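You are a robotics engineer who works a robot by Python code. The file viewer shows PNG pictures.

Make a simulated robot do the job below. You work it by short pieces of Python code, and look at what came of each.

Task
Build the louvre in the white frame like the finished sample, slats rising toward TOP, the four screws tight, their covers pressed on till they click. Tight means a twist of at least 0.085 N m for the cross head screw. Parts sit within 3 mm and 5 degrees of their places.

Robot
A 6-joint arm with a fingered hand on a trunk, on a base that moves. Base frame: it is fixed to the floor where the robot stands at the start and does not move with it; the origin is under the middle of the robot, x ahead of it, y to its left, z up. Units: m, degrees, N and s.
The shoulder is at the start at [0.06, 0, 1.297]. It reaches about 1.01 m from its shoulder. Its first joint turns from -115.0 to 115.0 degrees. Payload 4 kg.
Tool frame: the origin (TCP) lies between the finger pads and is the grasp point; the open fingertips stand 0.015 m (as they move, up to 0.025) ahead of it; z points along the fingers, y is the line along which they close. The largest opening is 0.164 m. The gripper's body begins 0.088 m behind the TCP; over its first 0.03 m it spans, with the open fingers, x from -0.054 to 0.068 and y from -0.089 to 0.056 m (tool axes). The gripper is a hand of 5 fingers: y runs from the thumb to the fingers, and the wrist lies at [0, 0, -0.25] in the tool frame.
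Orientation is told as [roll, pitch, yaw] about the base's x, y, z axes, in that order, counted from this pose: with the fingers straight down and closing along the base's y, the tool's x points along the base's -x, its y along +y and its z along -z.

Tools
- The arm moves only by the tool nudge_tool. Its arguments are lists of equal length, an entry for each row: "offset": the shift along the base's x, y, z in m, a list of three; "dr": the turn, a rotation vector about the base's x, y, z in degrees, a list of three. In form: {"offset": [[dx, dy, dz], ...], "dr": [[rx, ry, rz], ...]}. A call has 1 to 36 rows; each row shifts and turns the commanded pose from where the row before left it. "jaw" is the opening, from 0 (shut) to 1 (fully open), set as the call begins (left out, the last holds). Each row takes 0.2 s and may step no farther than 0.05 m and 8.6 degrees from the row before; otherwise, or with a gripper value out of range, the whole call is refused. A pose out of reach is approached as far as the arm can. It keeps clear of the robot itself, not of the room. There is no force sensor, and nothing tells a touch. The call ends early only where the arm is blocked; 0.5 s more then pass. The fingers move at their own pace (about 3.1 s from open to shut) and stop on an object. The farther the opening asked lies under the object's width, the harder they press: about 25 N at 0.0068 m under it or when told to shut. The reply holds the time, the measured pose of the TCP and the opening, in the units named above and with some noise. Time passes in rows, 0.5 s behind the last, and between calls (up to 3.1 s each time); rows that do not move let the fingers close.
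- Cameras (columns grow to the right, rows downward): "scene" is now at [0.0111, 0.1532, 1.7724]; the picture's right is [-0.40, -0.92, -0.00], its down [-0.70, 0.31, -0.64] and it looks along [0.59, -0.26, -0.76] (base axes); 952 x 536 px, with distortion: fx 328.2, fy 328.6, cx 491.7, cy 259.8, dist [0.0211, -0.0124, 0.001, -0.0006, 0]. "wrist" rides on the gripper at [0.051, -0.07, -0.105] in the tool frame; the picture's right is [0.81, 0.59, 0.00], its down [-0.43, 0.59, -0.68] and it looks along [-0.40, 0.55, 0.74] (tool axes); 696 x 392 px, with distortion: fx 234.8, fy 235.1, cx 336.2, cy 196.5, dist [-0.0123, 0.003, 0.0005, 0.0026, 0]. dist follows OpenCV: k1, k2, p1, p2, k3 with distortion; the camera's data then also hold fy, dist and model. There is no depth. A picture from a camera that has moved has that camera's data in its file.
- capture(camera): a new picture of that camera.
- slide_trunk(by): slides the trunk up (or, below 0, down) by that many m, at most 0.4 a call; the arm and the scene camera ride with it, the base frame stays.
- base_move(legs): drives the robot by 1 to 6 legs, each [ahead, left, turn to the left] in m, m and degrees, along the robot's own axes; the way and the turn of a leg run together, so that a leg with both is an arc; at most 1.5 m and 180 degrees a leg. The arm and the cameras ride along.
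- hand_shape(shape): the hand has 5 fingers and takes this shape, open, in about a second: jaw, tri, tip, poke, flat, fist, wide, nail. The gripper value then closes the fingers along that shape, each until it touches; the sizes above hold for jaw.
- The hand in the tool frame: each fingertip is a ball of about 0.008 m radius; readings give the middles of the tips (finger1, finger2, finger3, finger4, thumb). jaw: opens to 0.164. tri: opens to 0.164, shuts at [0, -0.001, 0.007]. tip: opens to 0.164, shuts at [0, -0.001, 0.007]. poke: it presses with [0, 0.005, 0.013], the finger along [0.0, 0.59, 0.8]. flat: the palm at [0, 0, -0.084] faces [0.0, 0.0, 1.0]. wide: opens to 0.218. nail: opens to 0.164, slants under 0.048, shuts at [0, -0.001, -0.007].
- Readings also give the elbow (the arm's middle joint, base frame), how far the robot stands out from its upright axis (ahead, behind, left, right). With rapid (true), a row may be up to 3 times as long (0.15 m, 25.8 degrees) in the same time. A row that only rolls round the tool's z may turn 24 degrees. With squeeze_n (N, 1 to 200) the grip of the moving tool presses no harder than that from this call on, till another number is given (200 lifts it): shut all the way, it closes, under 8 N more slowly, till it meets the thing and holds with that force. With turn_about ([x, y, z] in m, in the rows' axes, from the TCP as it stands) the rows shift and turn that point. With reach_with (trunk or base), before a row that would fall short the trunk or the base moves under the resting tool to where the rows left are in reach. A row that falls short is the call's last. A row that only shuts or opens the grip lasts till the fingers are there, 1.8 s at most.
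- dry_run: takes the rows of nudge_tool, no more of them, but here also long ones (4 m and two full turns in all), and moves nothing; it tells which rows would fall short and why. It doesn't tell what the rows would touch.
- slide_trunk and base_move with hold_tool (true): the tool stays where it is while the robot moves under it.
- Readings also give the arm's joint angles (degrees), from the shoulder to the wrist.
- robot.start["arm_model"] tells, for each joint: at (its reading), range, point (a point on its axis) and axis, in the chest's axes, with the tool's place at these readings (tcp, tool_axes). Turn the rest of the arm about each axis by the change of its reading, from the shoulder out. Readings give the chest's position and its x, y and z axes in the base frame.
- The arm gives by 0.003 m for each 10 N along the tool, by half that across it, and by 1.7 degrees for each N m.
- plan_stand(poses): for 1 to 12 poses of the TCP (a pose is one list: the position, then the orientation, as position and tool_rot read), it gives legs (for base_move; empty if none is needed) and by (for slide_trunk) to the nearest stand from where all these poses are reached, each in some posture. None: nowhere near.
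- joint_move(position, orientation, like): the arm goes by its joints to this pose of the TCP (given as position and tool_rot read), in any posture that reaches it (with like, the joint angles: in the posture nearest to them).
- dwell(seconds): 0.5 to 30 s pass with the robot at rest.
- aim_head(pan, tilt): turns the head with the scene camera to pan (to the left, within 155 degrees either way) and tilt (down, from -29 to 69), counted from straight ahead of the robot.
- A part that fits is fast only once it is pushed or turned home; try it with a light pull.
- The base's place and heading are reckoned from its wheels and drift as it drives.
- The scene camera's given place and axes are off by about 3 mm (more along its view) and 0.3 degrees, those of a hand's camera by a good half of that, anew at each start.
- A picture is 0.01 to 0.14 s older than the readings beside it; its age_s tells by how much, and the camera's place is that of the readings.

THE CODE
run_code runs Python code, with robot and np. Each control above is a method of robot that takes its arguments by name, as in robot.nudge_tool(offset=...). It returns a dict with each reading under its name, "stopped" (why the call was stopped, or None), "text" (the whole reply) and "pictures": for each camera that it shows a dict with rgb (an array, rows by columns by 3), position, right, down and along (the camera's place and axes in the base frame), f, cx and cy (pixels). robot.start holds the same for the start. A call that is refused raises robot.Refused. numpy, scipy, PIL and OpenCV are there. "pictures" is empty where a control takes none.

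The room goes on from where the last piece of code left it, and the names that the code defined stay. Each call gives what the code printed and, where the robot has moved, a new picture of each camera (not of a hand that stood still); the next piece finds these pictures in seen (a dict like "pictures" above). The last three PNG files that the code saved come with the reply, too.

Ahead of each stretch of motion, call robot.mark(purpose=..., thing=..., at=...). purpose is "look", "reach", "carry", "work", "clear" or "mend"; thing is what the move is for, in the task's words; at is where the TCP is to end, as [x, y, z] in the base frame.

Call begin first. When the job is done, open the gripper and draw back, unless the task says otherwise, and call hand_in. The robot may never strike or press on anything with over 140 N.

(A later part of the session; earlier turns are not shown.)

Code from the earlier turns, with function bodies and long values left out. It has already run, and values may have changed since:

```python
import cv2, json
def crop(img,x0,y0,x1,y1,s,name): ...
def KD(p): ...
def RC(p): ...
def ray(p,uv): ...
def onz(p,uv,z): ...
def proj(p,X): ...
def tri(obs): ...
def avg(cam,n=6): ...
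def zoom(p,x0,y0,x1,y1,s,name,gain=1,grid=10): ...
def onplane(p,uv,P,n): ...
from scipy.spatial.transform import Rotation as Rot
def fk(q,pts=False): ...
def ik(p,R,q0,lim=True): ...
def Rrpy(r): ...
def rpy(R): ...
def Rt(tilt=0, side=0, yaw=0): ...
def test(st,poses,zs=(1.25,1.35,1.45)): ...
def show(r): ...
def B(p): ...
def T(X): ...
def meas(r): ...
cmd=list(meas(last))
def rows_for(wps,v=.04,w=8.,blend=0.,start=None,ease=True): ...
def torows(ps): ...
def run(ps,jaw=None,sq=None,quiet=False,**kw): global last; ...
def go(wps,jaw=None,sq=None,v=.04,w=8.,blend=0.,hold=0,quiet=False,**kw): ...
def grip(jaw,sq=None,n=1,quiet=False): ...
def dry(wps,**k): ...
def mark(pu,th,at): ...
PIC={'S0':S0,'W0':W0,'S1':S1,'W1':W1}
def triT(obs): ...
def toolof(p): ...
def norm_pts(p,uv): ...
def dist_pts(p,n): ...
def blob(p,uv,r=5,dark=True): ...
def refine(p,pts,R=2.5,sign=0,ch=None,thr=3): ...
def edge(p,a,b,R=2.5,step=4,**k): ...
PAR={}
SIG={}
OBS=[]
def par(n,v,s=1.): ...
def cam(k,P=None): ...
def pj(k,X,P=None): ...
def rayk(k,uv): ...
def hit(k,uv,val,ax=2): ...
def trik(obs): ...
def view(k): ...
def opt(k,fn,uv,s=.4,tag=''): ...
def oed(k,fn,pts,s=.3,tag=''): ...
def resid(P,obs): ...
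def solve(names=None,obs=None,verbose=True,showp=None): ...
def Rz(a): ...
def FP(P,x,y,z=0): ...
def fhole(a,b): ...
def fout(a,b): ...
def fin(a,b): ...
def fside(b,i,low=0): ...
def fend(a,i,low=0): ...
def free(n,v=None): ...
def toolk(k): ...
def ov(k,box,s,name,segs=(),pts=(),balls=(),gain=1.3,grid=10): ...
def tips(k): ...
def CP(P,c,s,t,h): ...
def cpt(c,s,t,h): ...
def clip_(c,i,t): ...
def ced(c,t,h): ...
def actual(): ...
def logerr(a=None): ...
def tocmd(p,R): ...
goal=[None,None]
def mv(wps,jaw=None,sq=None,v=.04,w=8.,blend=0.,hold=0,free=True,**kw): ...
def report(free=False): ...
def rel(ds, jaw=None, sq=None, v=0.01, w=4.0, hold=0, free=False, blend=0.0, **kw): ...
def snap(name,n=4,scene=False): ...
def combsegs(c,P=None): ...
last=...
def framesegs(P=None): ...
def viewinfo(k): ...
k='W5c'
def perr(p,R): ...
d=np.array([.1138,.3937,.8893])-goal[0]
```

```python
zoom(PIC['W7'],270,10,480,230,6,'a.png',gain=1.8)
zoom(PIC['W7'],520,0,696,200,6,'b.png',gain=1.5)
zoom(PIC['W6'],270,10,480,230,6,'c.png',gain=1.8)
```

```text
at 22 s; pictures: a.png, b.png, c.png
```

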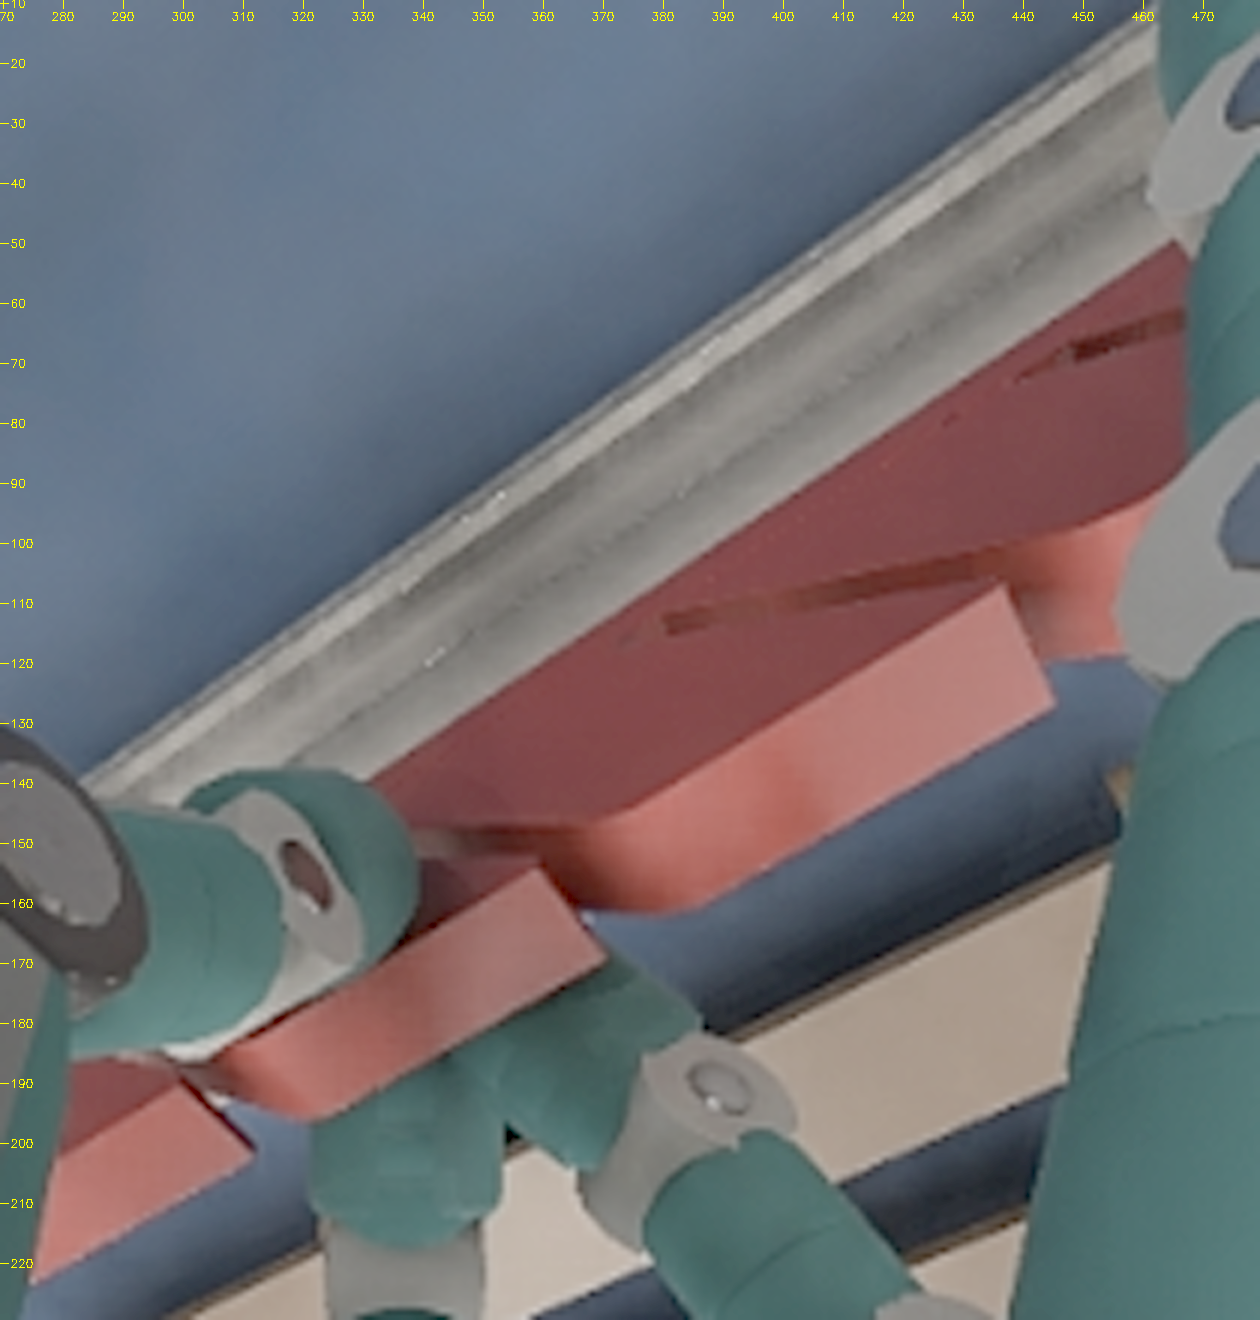

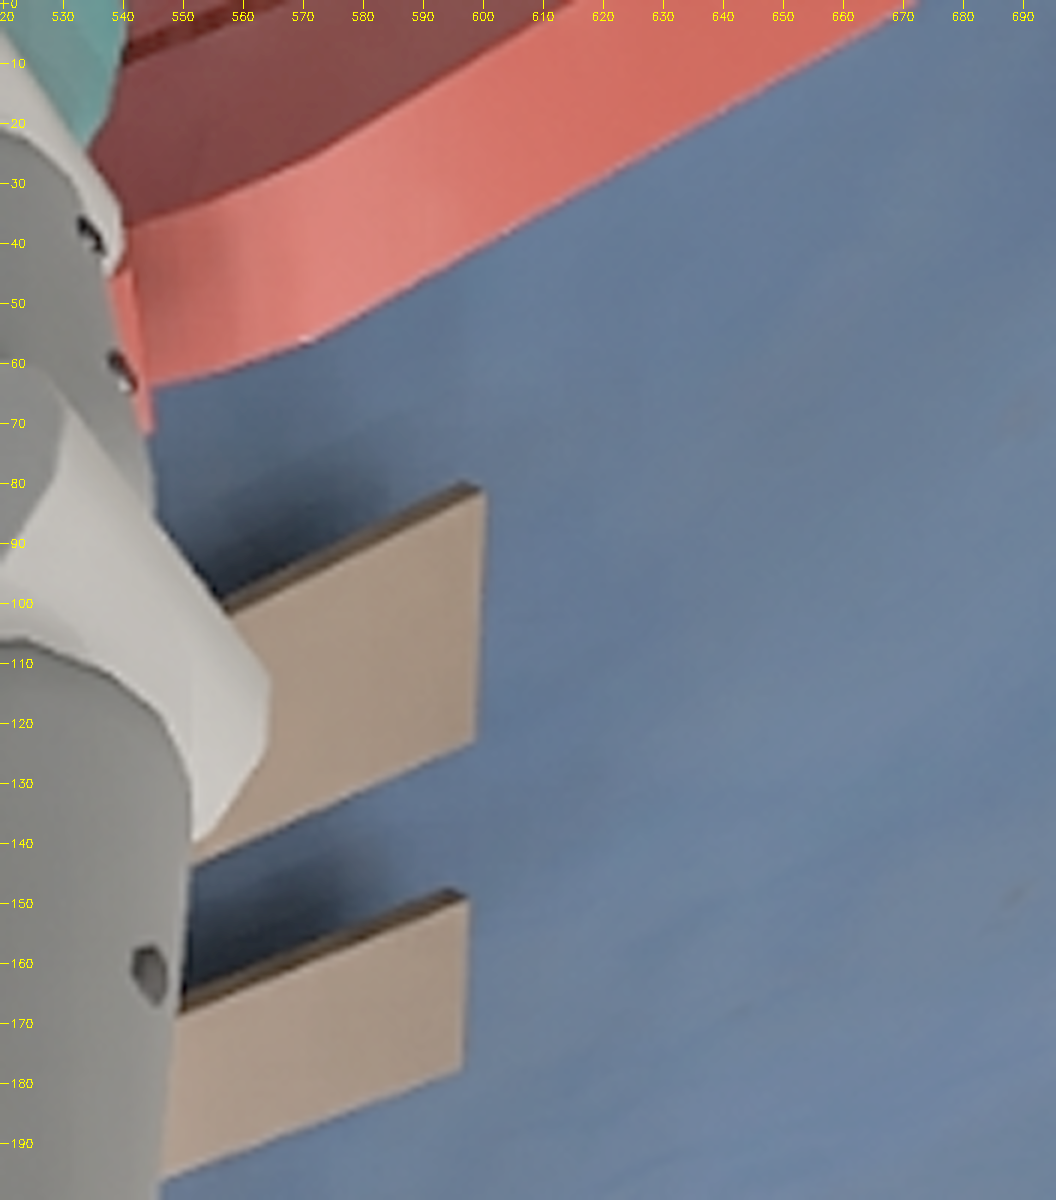

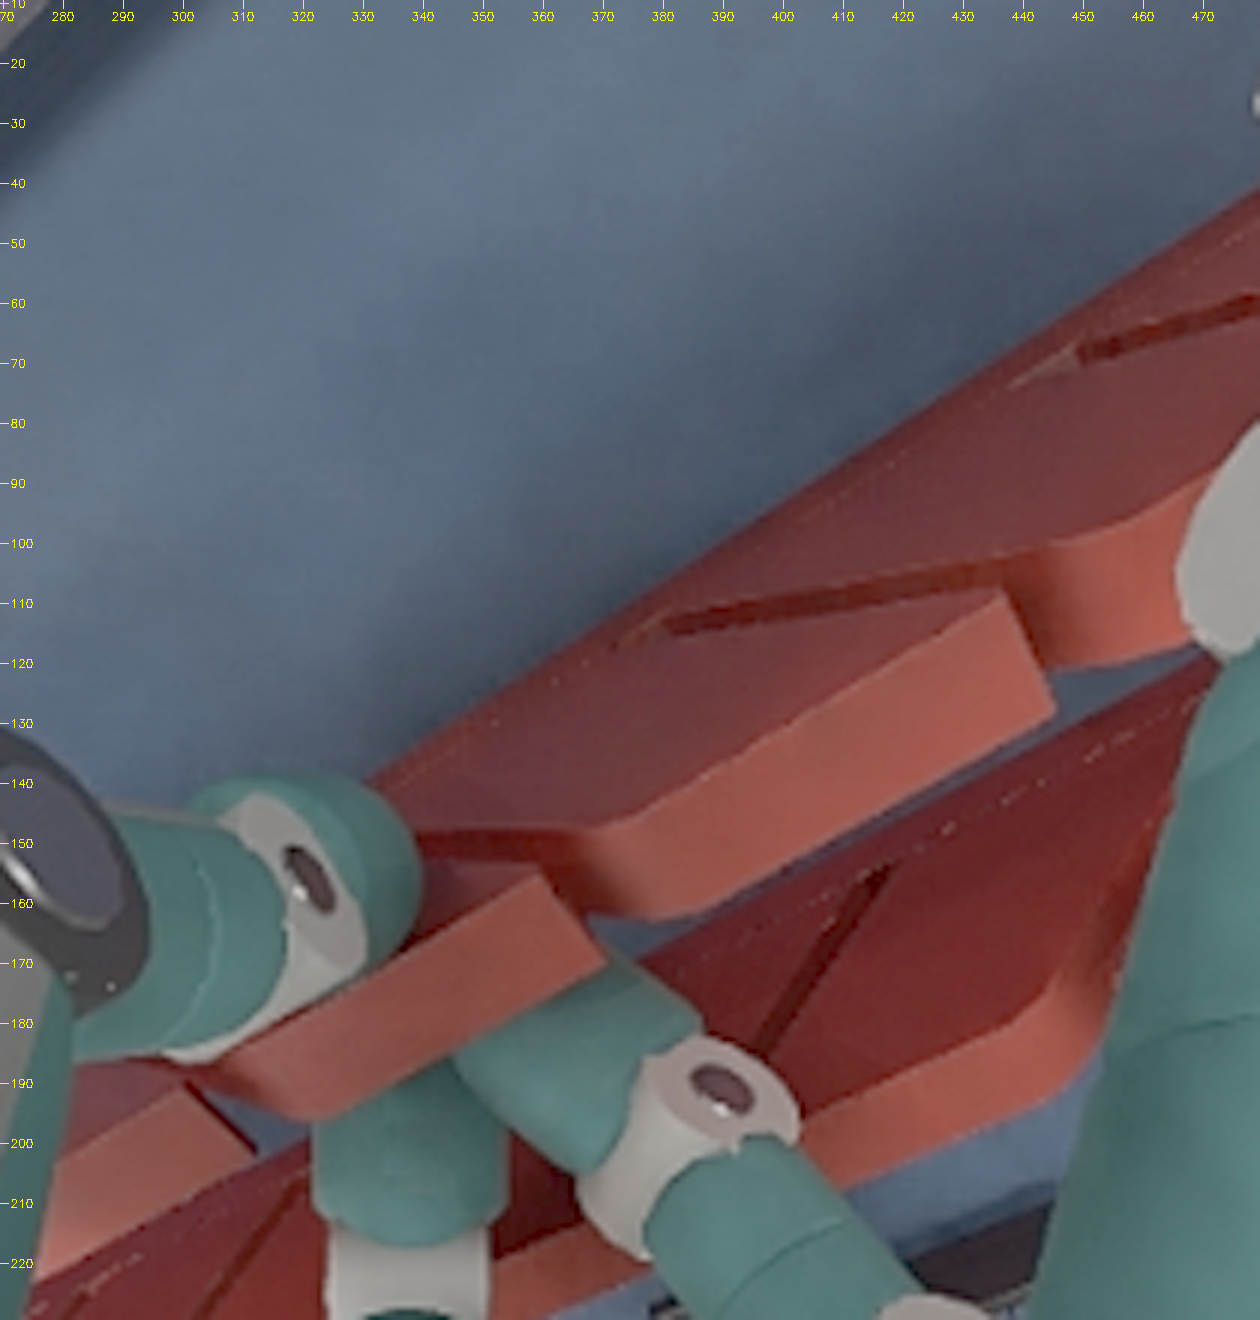

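```python
def view(k):
    if 'v'+k not in PAR: par('v'+k,np.zeros(6),np.r_[[.0008]*3,np.radians([.08]*3)] if k[0]=='W' else np.r_[[.0003]*3,np.radians([.04]*3)])
def HP(P,h,s,t,z):
    a=P[h];return a[:3]+Rz(a[5])@cv2.Rodrigues(np.array([a[3],a[4],0.]))[0]@np.array([s,t,z])
# held comb: s along +u when yaw 0, t across (+v), z up from foot
def hlip(h,i,t): return lambda P:HP(P,h,P['cd'][3]+i*P['cd'][4],t*P['cd'][1],P['cd'][2])
def hed(h,t,z): return lambda P:(HP(P,h,-.15,t*P['cd'][1],z*P['cd'][2]),HP(P,h,.15,t*P['cd'][1],z*P['cd'][2]))
par('h7',[-.012,-.137,.906,0,0,-.008],.03)
par('ch',[.003,.013,.003,.005],.005) # floor height, channel width, lip width, lip top height
def chl(b,kind):
    def f(P):
        d,c=P['Fd'],P['ch'];v,z={'j':(d[3],c[0]),'o':(d[3]-c[1],c[3]),'i':(d[3]-c[1]-c[2],c[3]),'b':(d[3]-c[1]-c[2],0)}[kind]
        return FP(P,-.15,b*v,z-d[6]),FP(P,.15,b*v,z-d[6])
    return f
k='W7'
for i,t,uv in [(2,1,(299.6,189.8)),(2,-1,(312,202.3)),(3,1,(359.3,153.8)),(3,-1,(370.6,169.5)),(4,1,(436.8,106.8)),(4,-1,(445.4,126.8)),(5,-1,(545,71.5))]: opt(k,hlip('h7',i,t),uv,.4,'lip')
for fn,a,b,t in [(hed('h7',1,0),(336,136),(460,52.5),'cb'),(hed('h7',-1,1),(390,159),(441,129.5),'ct'),(hed('h7',-1,1),(578,52),(664,4),'ct'),(hed('h7',1,1),(578,22),(608,4),'ct'),(hed('h7',1,1),(382,140),(432,109.5),'ct'),(hed('h7',-1,1),(278,221),(308,204.5),'ct'),
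   (fend(-1,2),(4,80),(182,196),'Nin'),(fend(-1,0),(4,94),(150,185),'Nout'),(fend(-1,2,1),(4,16),(210,172),'Nbot')]:
    oed(k,fn,edge(PIC[k],a,b,R=2),.3,t)
for kk,kind,pts in [('W7','j',[(324,131.5),(341.5,119),(383,91.8),(439,53.3)]),('W7','b',[(300,126),(350,89.3),(400,52.5),(450,16)]),('W7','o',[(310,128.3),(350,99),(400,62.7),(450,26)]),('W7','i',[(310,122.8),(350,93.5),(400,57),(450,20)]),
   ('W3','j',[(146.5,9.2),(180,43),(225,89)]),('W3','o',[(160,10.5),(200,52),(250,103.5)]),('W3','i',[(160,6.5),(200,48.2),(250,100.3)]),('W3','b',[(162,4.5),(200,44.7),(250,97.3)])]:
    oed(kk,chl(-1,kind),pts,.5,kind)
opt(k,free('s1n'),blob(PIC[k],(313.3,240.3),4),.3,'s1n')
# the comb on the table as seen in W6
for i,t,uv in [(2,1,(299.8,190.2)),(2,-1,(312.2,202.4)),(3,1,(359.3,154.5)),(3,-1,(370.7,170.2)),(4,1,(436.5,107.8)),(4,-1,(445.5,127.8))]: opt('W6',clip_('c1',i,t),uv,.4,'lip')
oed('W6',ced('c1',1,0),edge(PIC['W6'],(336,136),(476,43),R=2),.3,'cb');oed('W6',ced('c1',-1,1),edge(PIC['W6'],(570,57),(664,6),R=2.5),.3,'ct')
solve(showp=['dW','F','Fd','h7','ch','cd','vW7','vW6'])
def inF(X,P=None):
    P=P or PAR;F=P['F'];return Rz(-F[3])@(np.array(X)-F[:3])
L,t,h=PAR['cd'][:3]
for s in(-L,L):
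    print([np.round(inF(HP(PAR,'h7',s,-t,z))*1e3,1) for z in(0,h)])
print(viewinfo('W7')[0],cmd[0],meas(last)[0])
```

```text
dW [-0.2  2.   0.3 -0.5 -1.7 -1. ] +- [0.6 1.4 1.4 1.  1.2 1.2]
F [-10.5   2.  895.7  -8.3] +- [0.6 0.5 1.9 1.4]
Fd [169.4 169.8 157.6 147.8 119.6 158.8  46.3] +- [0.3 0.3 0.3 0.3 0.2 0.3 0.2]
cd [ 157.2    6.    38.9 -115.5   42.1] +- [0.4 0.  0.2 0.4 0.1]
h7 [ -12.1 -137.2  908.7  -23.7   19.1   -6.7] +- [0.7 0.6 2.  4.  4.1 3. ]
ch [ 1.7 12.9  3.4  7.7] +- [0.6 0.5 0.3 0.8]
vW7 [ 0.1  0.1 -0.   0.5 -0.4  0.3] +- [0.7 0.6 0.7 1.2 1.3 1.1]
vW6 [ 0.3 -1.   0.5  2.9 -0.9  3.3] +- [0.6 0.5 0.5 1.3 1.4 1.1]
W4 c1lipf [-0.1  0.8] | W4 c1lip [0.5 0.4] | W4 c1lipf [0.2 0.9] | W2 d [0.8 0.1] | W2 e [-0.3  0.8] | W4 n [ 1.  -0.5] | S1 o [-0.6  0.6] | W4 c1t2 -0.4/1.3 | W5c c1lip [0.2 1.3] | W5c c1lip [0.2 0.8] | W5c c2lip [0.7 0.4] | W7 j 0.5/0.4 | W7 o 0.3/0.8 | W3 o -0.4/0.6 | W3 i 0.1/0.6 | W3 b 1.1/0.7 | W6 lip [ 0.4 -0.9]
[array([-157.6, -145.5,   16.1]), array([-156.8, -144.5,   55. ])]
[array([ 156.9, -145. ,   10.1]), array([ 157.6, -144.1,   49. ])]
[-0.0204 -0.1377  0.9482] [-0.0211 -0.1374  0.9454] [-0.0218 -0.1367  0.9483]
at 22 s; pictures: none, as the robot has not moved
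```

```python
par('iW',np.zeros(5),np.array([.004,.002,.003,.003,.001]));par('iS',np.zeros(5),np.array([.004,.002,.003,.003,.001]))
def icor(k,n,P):
    a=P['i'+k[0]];r2=(n**2).sum(-1,keepdims=True);return n*(1+a[0]+a[1]*r2)*np.array([1,1+a[4]])+a[2:4]
def iinv(k,n,P):
    m=n.copy()
    for i in range(3): m=m-(icor(k,m,P)-n)
    return m
def resid(P,obs):
    cs={};out=[]
    for ty,k,fn,n,s,tag in obs:
        if k not in cs: cs[k]=cam(k,P)
        o,R=cs[k];f=PIC[k]['f'];n=icor(k,n,P)
        if ty=='p':
            c=(fn(P)-o)@R;out.append((c[:2]/c[2]-n)*f)
        else:
            a,b=fn(P);A=(a-o)@R;Bq=(b-o)@R;l=np.array([A[1]*Bq[2]-A[2]*Bq[1],A[2]*Bq[0]-A[0]*Bq[2],A[0]*Bq[1]-A[1]*Bq[0]]);out.append((n@l[:2]+l[2])/np.hypot(l[0],l[1])*f)
    return out
def pj(k,X,P=None):
    o,R=cam(k,P);c=(np.atleast_2d(X)-o)@R;return dist_pts(PIC[k],iinv(k,c[:,:2]/c[:,2:],P or PAR))
def rayk(k,uv):
    o,R=cam(k);d=R@np.r_[icor(k,norm_pts(PIC[k],[uv]),PAR)[0],1];return o,d/np.linalg.norm(d)
SIG['Fd']=(np.array([.170,.170,.158,.148,.120,.159,.047]),np.array([.0002,.0002,.0003,.0002,.0001,.0002,.002]))
OBS[:]=[o for o in OBS if o[1]!='W6']
par('h6',[.1126,.4027,.849,0,0,np.pi/2],.03)
k='W6'
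for i,t,uv in [(2,1,(299.8,190.2)),(2,-1,(312.2,202.4)),(3,1,(359.3,154.5)),(3,-1,(370.7,170.2)),(4,1,(436.5,107.8)),(4,-1,(445.5,127.8))]: opt('W6',hlip('h6',i,t),uv,.4,'lip')
for fn,a,b in [(hed('h6',1,0),(336,136),(476,43)),(hed('h6',-1,1),(578,53.5),(664,6)),(hed('h6',-1,1),(390,160),(441,130.5)),(hed('h6',1,1),(382,141),(432,110.5)),(hed('h6',1,1),(578,23.5),(608,5.5)),(hed('h6',-1,1),(278,221),(308,204.5))]:
    oed(k,fn,edge(PIC[k],a,b,R=2.5),.3,'c')
import time;t0=time.time()
solve(showp=['dW','iW','iS','F','Fd','h7','h6','c1','ch','cd','vW7','vW6']);print(time.time()-t0)
L,t,h=PAR['cd'][:3]
for s in(-L,L):
    print([np.round(inF(HP(PAR,'h7',s,-t,z))*1e3,1) for z in(0,h)])
```

```text
dW [-0.4  1.3 -0.2 -0.4 -2.  -2.9] +- [0.7 1.4 1.5 1.9 1.3 1.3]
F [-10.9   2.6 895.1  -6.6] +- [0.6 0.5 2.  1.6]
Fd [169.9 170.1 158.1 148.  120.  159.   46.4] +- [0.1 0.1 0.1 0.1 0.1 0.1 0.2]
c1 [112.7 402.8  -7.7] +- [1.  0.7 1.9]
cd [ 157.4    6.    39.  -115.    42. ] +- [0.3 0.  0.2 0.4 0.1]
h7 [ -11.8 -136.5  908.6  -27.7   21.    -5.1] +- [0.7 0.7 2.  4.2 4.2 3.2]
ch [ 1.7 13.   3.4  7.7] +- [0.6 0.5 0.3 0.8]
vW7 [-0.2 -0.   0.1  0.7 -0.7  0.6] +- [0.7 0.6 0.7 1.2 1.3 1.1]
vW6 [ 0. -0.  0.  0.  0.  0.] +- [0.8 0.8 0.8 1.4 1.4 1.4]
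iW [-1.2  0.2  1.8  2.   0.2] +- [2.1 0.7 1.6 2.1 0.9]
iS [-1.3 -0.1 -0.3  1.5  0.2] +- [3.  1.9 2.3 2.5 1. ]
h6 [ 113.3  401.4  851.6  -11.6   12.4 1568.2] +- [1.1 1.1 2.1 4.6 6.2 4.4]
W4 c1lipf [0.1 0.8] | W2 d [0.9 0.1] | W2 e [-0.2  0.7] | W4 n [ 0.8 -0.5] | S1 q [ 0.6 -0.4] | W4 c1t2 -0.6/1.3 | W5c c1lip [0.3 1.1] | W5c c1lip [0.2 0.8] | W5c c2lip [0.8 0.4] | W7 j 0.4/0.3 | W7 b -0.5/0.2 | W7 o 0.2/0.8 | W7 i -0.1/0.6 | W3 o -0.4/0.6 | W3 i 0.1/0.6 | W3 b 1.1/0.6 | W6 lip [0.4 0.7]
11.951053142547607
[array([-157.3, -145.3,   17. ]), array([-156.5, -144.2,   56.1])]
[array([ 157.4, -144.9,   10.4]), array([ 158.2, -143.8,   49.4])]
at 22 s; pictures: none, as the robot has not moved
```

```python
def poseH(a): return a[:3].copy(),Rz(a[5])@cv2.Rodrigues(np.array([a[3],a[4],0.]))[0]
def Fpose(u,v,z,roll=0,pitch=0,yaw=0):
    F=PAR['F'];return FP(PAR,u*1e-3,v*1e-3,z*1e-3),Rz(F[3]+np.radians(yaw))@cv2.Rodrigues(np.radians([roll,pitch,0.]))[0]
class Held:
    # object pose now (p,R) and the command now; gives commands for wanted object poses
    def __init__(s,p,R,k):
        s.p,s.R=p,R;s.tp,s.tR=viewinfo(k);s.cp,s.cR=PIC[k]['cmd']
    def tool(s,p,R):
        Q=R@s.R.T;return p+Q@(s.tp-s.p),Q@s.tR
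    def cmd(s,p,R):
        a,A=s.tool(p,R);return s.cp+(a-s.tp),A@s.tR.T@s.cR
def hgo(H,poses,**k):
    W=[H.cmd(*q) for q in poses];go(W,quiet=True,**k);goal[0],goal[1]=H.tool(*poses[-1]);return report()
a=PAR['h7'].copy();a[3]=-.022;a[4]=.016;a[2]-=.0008
H=Held(*poseH(a),'W7')
hgo(H,[Fpose(-1.5,-140,9,0,2.3),Fpose(-1.5,-140.3,.5,0,2.3),Fpose(.75,-141.3,0,0,2.3),Fpose(.7,-141.3,-8,0,.2),Fpose(.3,-141.5,-13,-.3,0)],v=[.006,.005,.002,.005,.005],w=1.5,hold=1)
snap('8',scene=True)
ov('W8',(0,0,696,392),2,'a.png',segs=framesegs(),grid=20,gain=1.4)
zoom(PIC['S8'],480,250,600,380,8,'b.png',gain=1.3)
```

```text
t 24.0 p [-0.0237 -0.14    0.9213] off mm [-2.7  0.6 -0.8] deg [-0.08  0.2  -0.32] w 0.0115 stop None
at 24 s; pictures: scene, wrist, a.png, b.png
```

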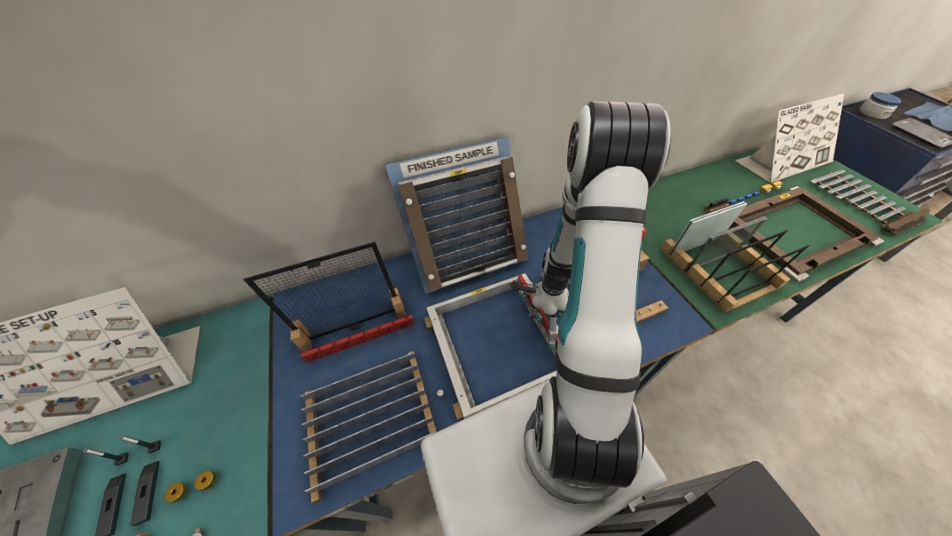

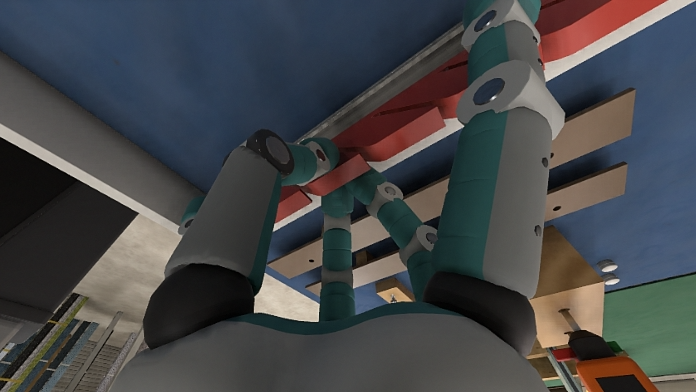

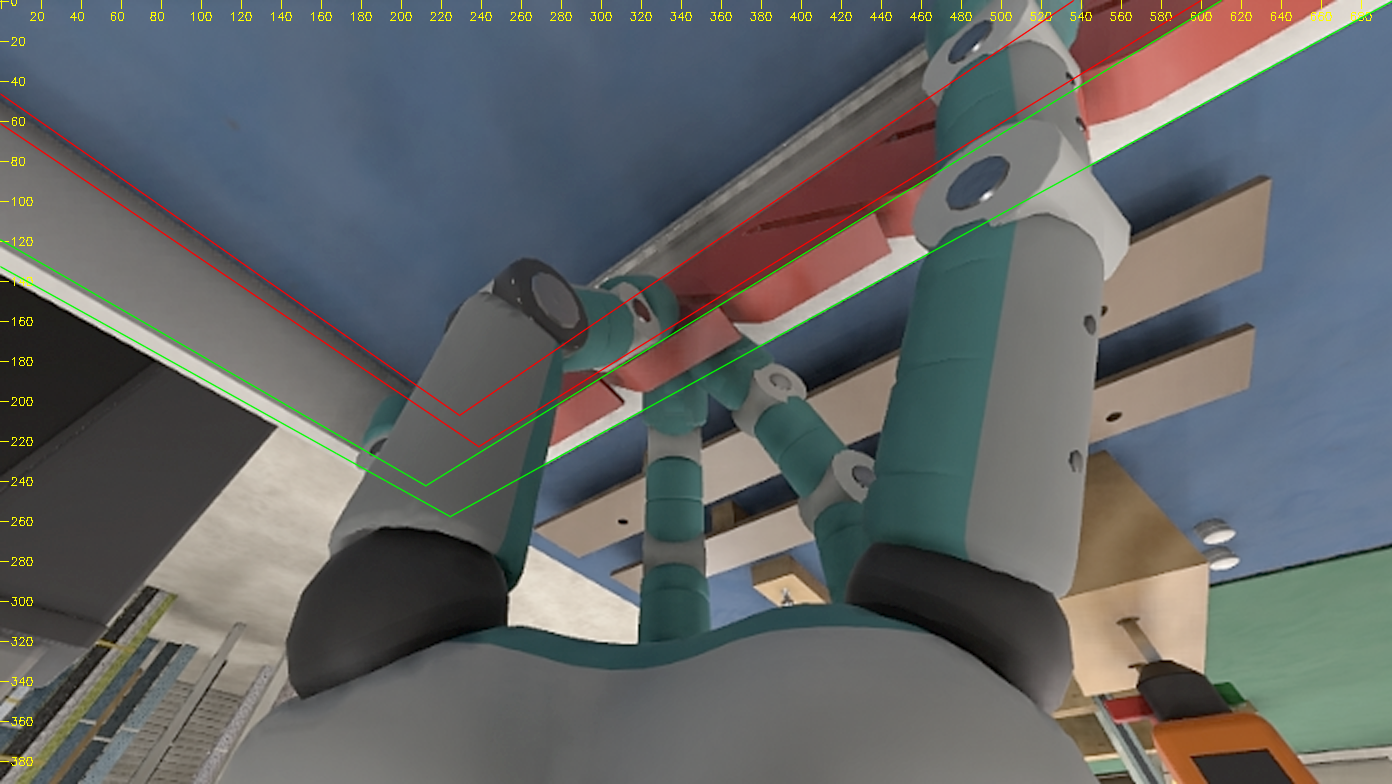

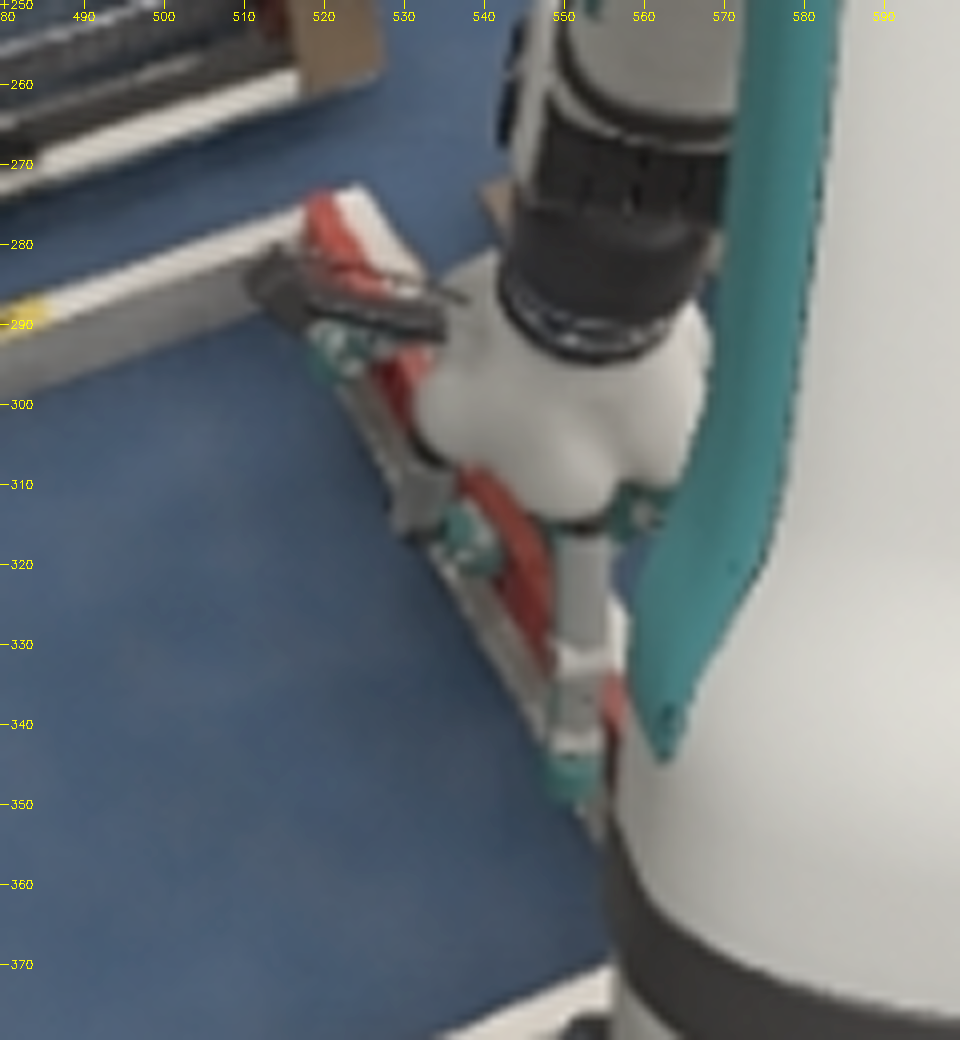

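```python
MASKS={}
def mkmask(polys,dil=4):
    m=np.zeros((392,696),np.uint8)
    for q in polys: cv2.fillPoly(m,[np.array(q,np.int32)],1)
    return cv2.dilate(m,np.ones((2*dil+1,2*dil+1),np.uint8))>0
PALM=[(105,392),(143,345),(143,300),(165,265),(255,270),(255,312),(420,300),(430,272),(536,300),(538,360),(565,392)]
MASKS['tri']=mkmask([PALM,[(143,345),(148,295),(165,262),(176,250),(222,165),(224,150),(247,138),(252,129),(275,128),(292,139),(318,135),(340,145),(344,168),(302,190),(284,190),(262,290),(255,315)],[(319,180),(355,180),(355,325),(319,325)],[(340,175),(370,162),(404,183),(415,222),(440,228),(440,280),(410,280),(366,205)],[(460,0),(542,0),(545,80),(566,112),(551,145),(536,300),(538,360),(425,300),(428,275),(457,120)],[(176,237),(184,198),(208,194)]])
def box(c,R,h): return (np.array(c,float),R,np.array(h,float))
def frameboxes():
    d=PAR['Fd'];R=Rz(PAR['F'][3]);Bx=[]
    for s in(-1,1):
        Bx.append(box(FP(PAR,0,s*(d[1]+d[3])/2,-d[6]/2),R,[d[0],(d[1]-d[3])/2,d[6]/2]));Bx.append(box(FP(PAR,s*(d[0]+d[2])/2,0,-d[6]/2),R,[(d[0]-d[2])/2,d[1],d[6]/2]))
    return Bx
def hidden(o,X,boxes,shr=.0008):
    out=np.zeros(len(X),bool)
    for c,R,h in boxes:
        a=(o-c)@R;d=(X-o)@R;d=np.where(np.abs(d)<1e-9,1e-9,d);hh=h-shr
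        t1=(-hh-a)/d;t2=(hh-a)/d;tn=np.minimum(t1,t2).max(1);tf=np.maximum(t1,t2).min(1)
        out|=(tn<tf)&(tn<1)&(tf>0)
    return out
def autoedge(k,fn,a,b,mask,boxes,R=3,step=5,occl=(),**kw):
    o,Rc=cam(k);X=a+np.linspace(0,1,600)[:,None]*(b-a);c=(X-o)@Rc
    ok=(c[:,2]>.02)&(np.abs(c[:,0])<1.7*c[:,2])&(np.abs(c[:,1])<1.*c[:,2]);X=X[ok]
    if len(X)<5: return np.zeros((0,2))
    uv=pj(k,X);s=np.r_[0,np.cumsum(np.linalg.norm(np.diff(uv,axis=0),axis=1))]
    if s[-1]<12: return np.zeros((0,2))
    i=np.unique(np.searchsorted(s,np.arange(3,s[-1]-3,step)));X=X[i];uv=uv[i];H_,W_=PIC[k]['rgb'].shape[:2]
    ok=(uv[:,0]>3)&(uv[:,0]<W_-4)&(uv[:,1]>3)&(uv[:,1]<H_-4)&~hidden(o,X,boxes)&~hidden(o,X,occl,-.002)
    if mask is not None: ok&=~mask[np.clip(uv[:,1].astype(int),0,H_-1),np.clip(uv[:,0].astype(int),0,W_-1)]
    out=[];idx=np.flatnonzero(ok)
    for run_ in np.split(idx,np.flatnonzero(np.diff(idx)>1)+1):
        if len(run_)>=2:
            q=refine(PIC[k],uv[run_],R,**kw)
            if len(q): out.append(q)
    if not out: return np.zeros((0,2))
    q=np.vstack(out)
    if len(q)>=5:   # keep the points on one line
        n=norm_pts(PIC[k],q)*PIC[k]['f'];best=None;rng=np.random.default_rng(0)
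        for it in range(40):
            i,j=rng.choice(len(n),2,replace=False);t=n[j]-n[i];t/=np.linalg.norm(t)+1e-9;inl=np.abs((n-n[i])@[-t[1],t[0]])<.5
            if best is None or inl.sum()>best.sum(): best=inl
        q=q[best]
    return q
def frame_edges():
    E=[];d=PAR['Fd']
    for s in(-1,1):
        E+=[(fside(s,1),FP(PAR,-.165,s*d[1]),FP(PAR,.165,s*d[1]),'so%d'%s),(fside(s,3),FP(PAR,-.155,s*d[3]),FP(PAR,.155,s*d[3]),'si%d'%s),(fend(s,0),FP(PAR,s*d[0],-.165),FP(PAR,s*d[0],.165),'eo%d'%s),(fend(s,2),FP(PAR,s*d[2],-.145),FP(PAR,s*d[2],.145),'ei%d'%s)]
    return E
def landmarks():
    return [(fhole(a,b),'h%d%d'%(a,b)) for a in(-1,1) for b in(-1,1)]+[(free(n),n) for n in STRIPHOLES]
STRIPHOLES=['s1n','s1f','s2n','s2f']
def locate(k,mask='tri',occl=(),extra=(),names=(),edges=None,marks=None,Rs=(5,2),verbose=True):
    view(k);m=MASKS[mask] if k[0]=='W' else mask
    for R in Rs:
        OBS[:]=[o for o in OBS if not(o[1]==k and o[5].startswith('@'))];o_,Rc=cam(k);fb=frameboxes()
        for fn,a,b,t in (frame_edges() if edges is None else edges()):
            q=autoedge(k,fn,a,b,m,fb,R,occl=occl() if callable(occl) else occl)
            if len(q)>=4: oed(k,fn,q,.3,'@'+t)
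        for fn,t in (landmarks() if marks is None else marks):
            X=fn(PAR);c=(X-o_)@Rc
            if c[2]<.03 or abs(c[0])>1.6*c[2] or abs(c[1])>.9*c[2]: continue
            uv=pj(k,X)[0];r=int(np.clip(.0035/c[2]*235+2.5,3,10))
            if not(r<uv[0]<695-r and r<uv[1]<391-r) or m[int(uv[1]),int(uv[0])] or hidden(o_,X[None],fb)[0] or hidden(o_,X[None],occl() if callable(occl) else occl,-.004)[0]: continue
            if R<=2:
                b=np.array(blob(PIC[k],uv,r))
                if np.linalg.norm(b-uv)<2.5: opt(k,fn,b,.3,'@'+t)
        for fn,a,b,t,kw in (extra() if callable(extra) else extra):
            kw=dict(kw);bx=kw.pop('boxes',[]);q=autoedge(k,fn,a,b,m,fb+bx,min(R,kw.pop('R',9)),**kw)
            if len(q)>=3: oed(k,fn,q,.3,'@'+t)
        obs=[o for o in OBS if o[1]==k];solve(['v'+k]+list(names),obs,verbose=verbose and R==Rs[-1])
    if verbose:
        print('used',[(o[5],len(o[3])) for o in obs]);pt,R=viewinfo(k);c=PIC[k]['cmd'];print('tool',pt,'vs cmd',np.round((pt-c[0])*1e3,1),np.round(Rot.from_matrix(R@c[1].T).as_rotvec(degrees=True),2),'vs read',np.round((pt-meas(PIC[k]['reading'])[0])*1e3,1))
def view(k):
    if 'v'+k not in PAR: par('v'+k,np.zeros(6),np.r_[[.0013]*3,np.radians([.12]*3)] if k[0]=='W' else np.r_[[.0003]*3,np.radians([.04]*3)])
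def heldbox(h):
    p,R=poseH(PAR[h]);L,t,z=PAR['cd'][:3];return box(p+R[:,2]*z/2,R,[L,t,z/2])
def setH(n,p,R,s=.02):
    yaw=np.arctan2(R[1,0],R[0,0]);rv=Rot.from_matrix(Rz(-yaw)@R).as_rotvec();par(n,np.r_[p,rv[:2],yaw+rv[2]],s)
setH('h8',*Fpose(.3,-141.5,-13,-.3,0))
locate('W8',occl=[heldbox('h8')])
zoom(PIC['W8'],270,10,480,230,6,'a.png',gain=1.8)
```

```text
vW8 [ 1.8 -1.  -0.6  1.   1.4  0.5] +- [0.5 0.3 0.4 1.3 1.6 0.8]

used [('@so-1', 53), ('@eo-1', 39), ('@ei-1', 39), ('@s1n', 2), ('@s2f', 2)]
tool [-0.0213 -0.1402  0.921 ] vs cmd [0.1 0.3 1.5] [-0.2  -0.05 -0.  ] vs read [-0.3  0.5 -0.3]
at 24 s; pictures: a.png
```

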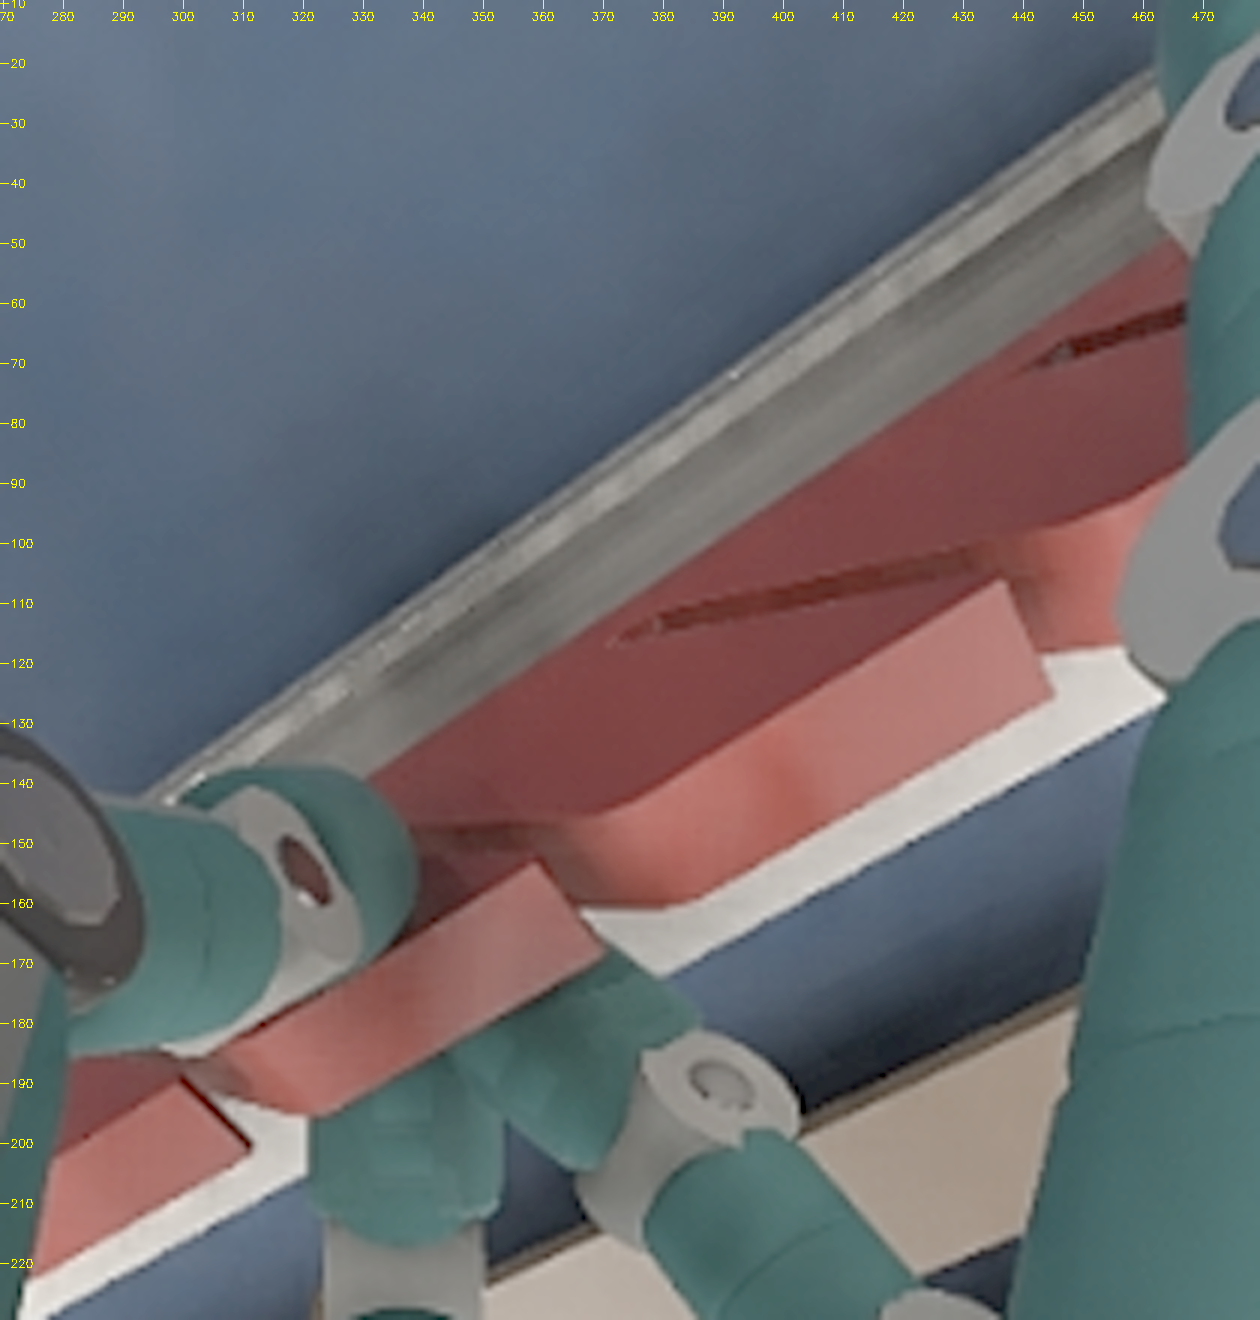

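```python
rel([(np.array([0,-.0003,-.0108]),None)],v=.005,hold=1)
mark('clear','red comb',(-.021,-.12,.95))
grip(.115);report()
snap('9',scene=True)
ov('W9',(0,0,696,392),2,'a.png',grid=20,gain=1.4)
zoom(PIC['S9'],480,250,600,380,8,'b.png',gain=1.3)
```

```text
t 25.3 p [-0.0233 -0.1406  0.9124] off mm [-2.3  0.3  1.1] deg [ 0.02  0.22 -0.51] w 0.0101 stop None
t 26.8 p [-0.0224 -0.1398  0.9107] err mm [-0.9  1.   2. ] deg [-0.16  0.11 -0.06] w 0.0205 stop None
t 26.8 p [-0.0235 -0.1414  0.9113] off mm [-2.5 -0.5  0. ] deg [-0.05  0.11 -0.34] w 0.0205 stop None
at 27 s; pictures: scene, wrist, a.png, b.png
```

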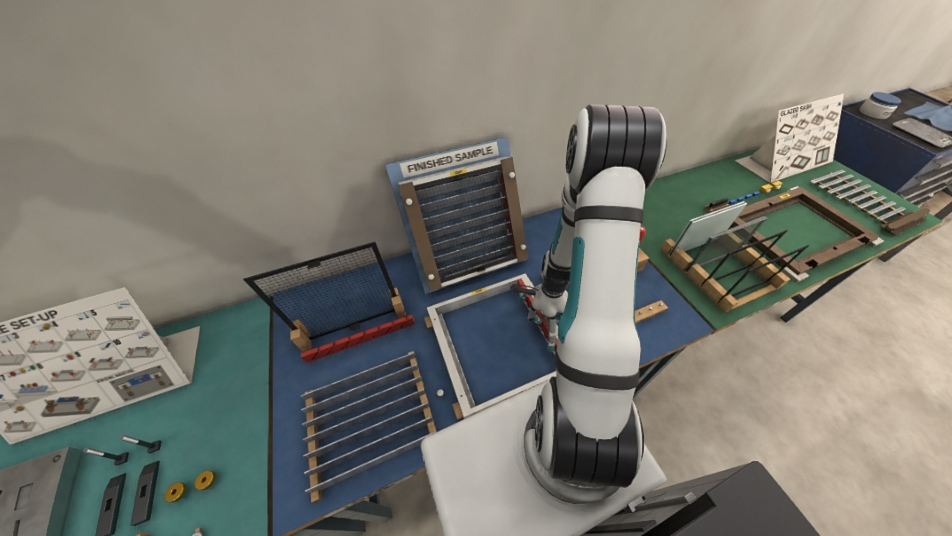

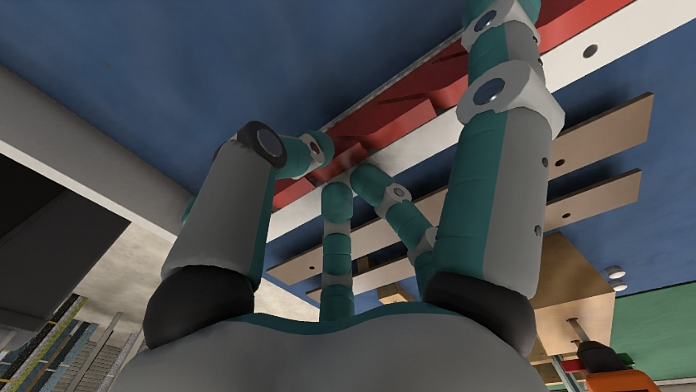

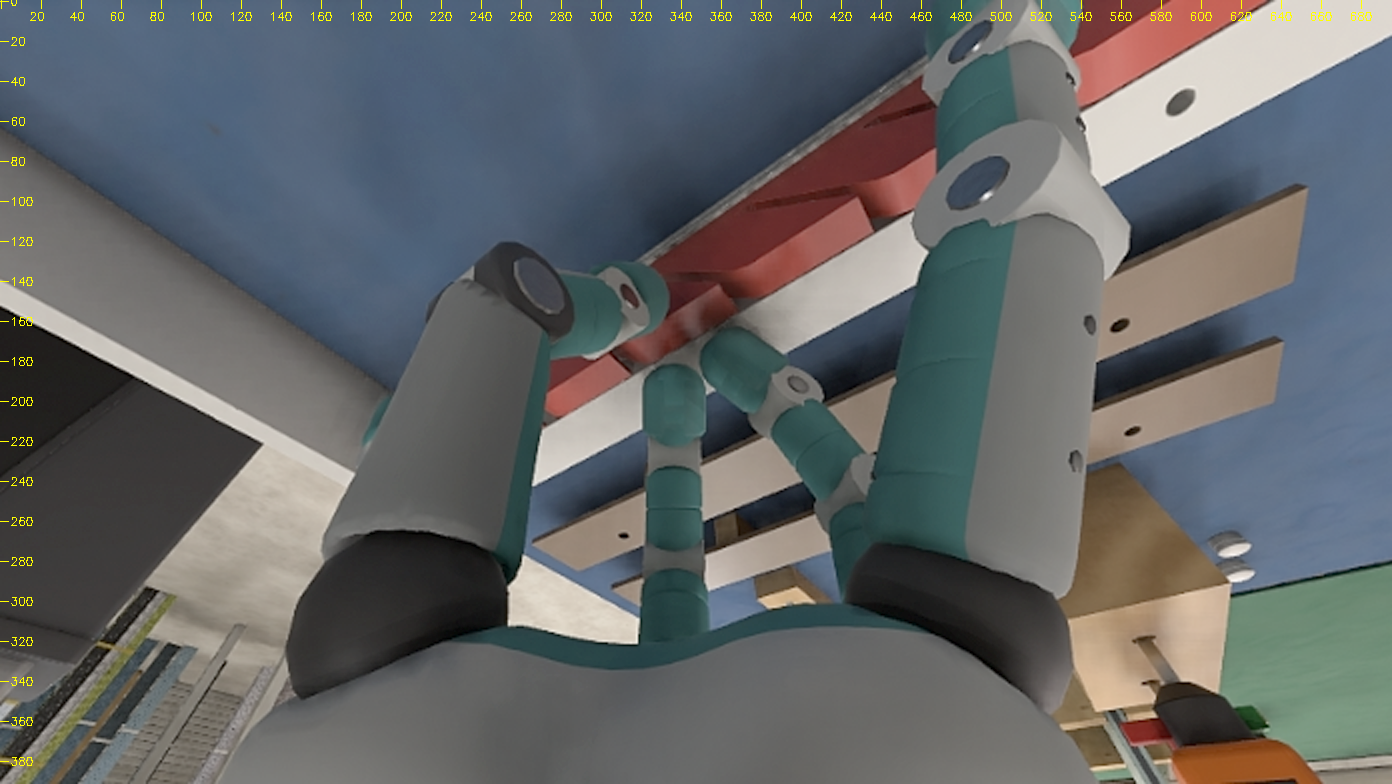

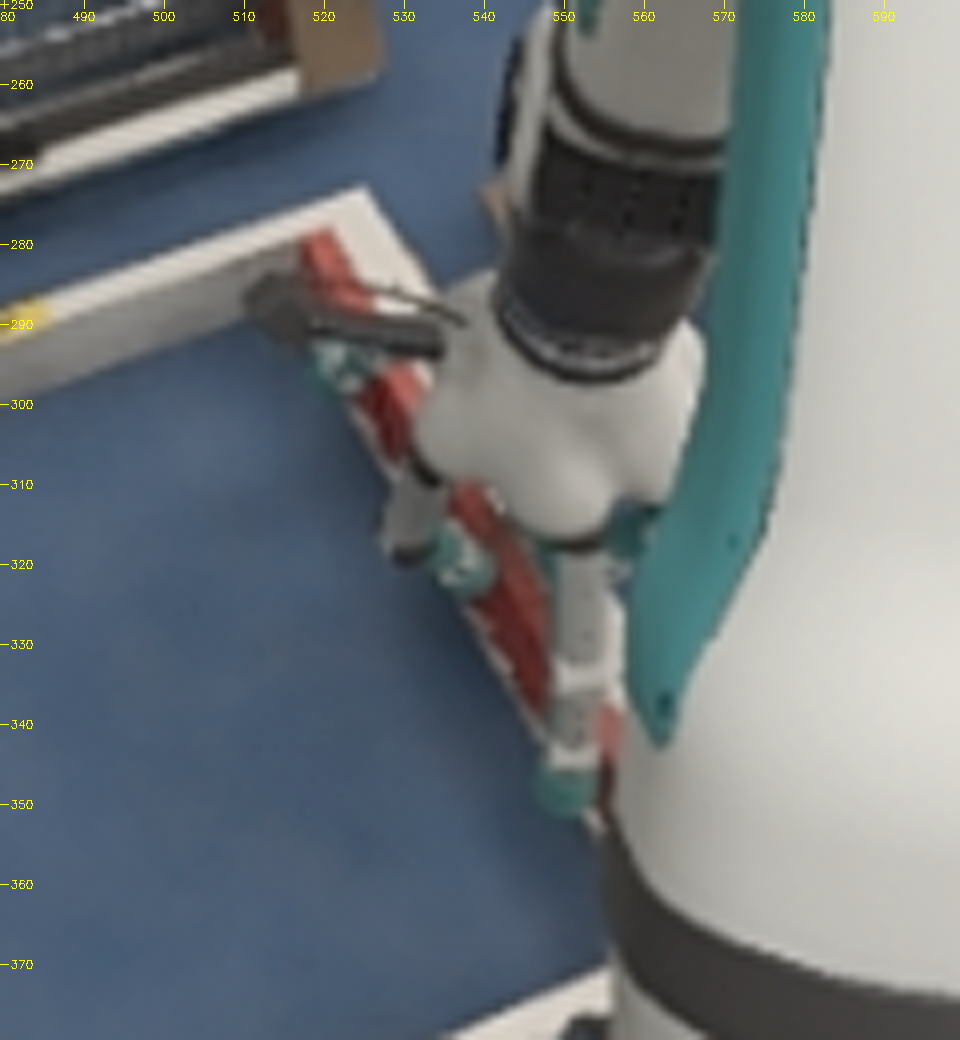

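```python
setH('hR',*Fpose(0,-141.5,-41))
locate('W9',occl=[heldbox('hR')])
def hsegs(h):
    L,t,z=PAR['cd'][:3];S=[]
    for a in(-t,t):
        for b in (0,z): S.append((HP(PAR,h,-L,a,b),HP(PAR,h,L,a,b)))
        for s in(-L,L): S.append((HP(PAR,h,s,a,0),HP(PAR,h,s,a,z)))
    for i in range(7): s=PAR['cd'][3]+i*PAR['cd'][4];S.append((HP(PAR,h,s,-t,z),HP(PAR,h,s,t,z)))
    return S
zoom(PIC['W9'],270,10,480,230,6,'a.png',gain=1.8)
ov('W9',(270,0,696,230),3,'b.png',segs=hsegs('hR'),gain=1.8,grid=20)
```

```text
vW9 [-0.4 -1.8 -0.9 -1.7  1.7 -0.8] +- [0.4 0.3 0.3 1.3 1.5 0.7]

used [('@so-1', 49), ('@eo-1', 39), ('@ei-1', 38), ('@s1n', 2), ('@s1f', 2), ('@s2f', 2)]
tool [-0.0226 -0.1399  0.9109] vs cmd [-1.1  0.9  2.3] [-0.27 -0.01  0.04] vs read [-0.1 -0.1  0.2]
at 27 s; pictures: a.png, b.png
```

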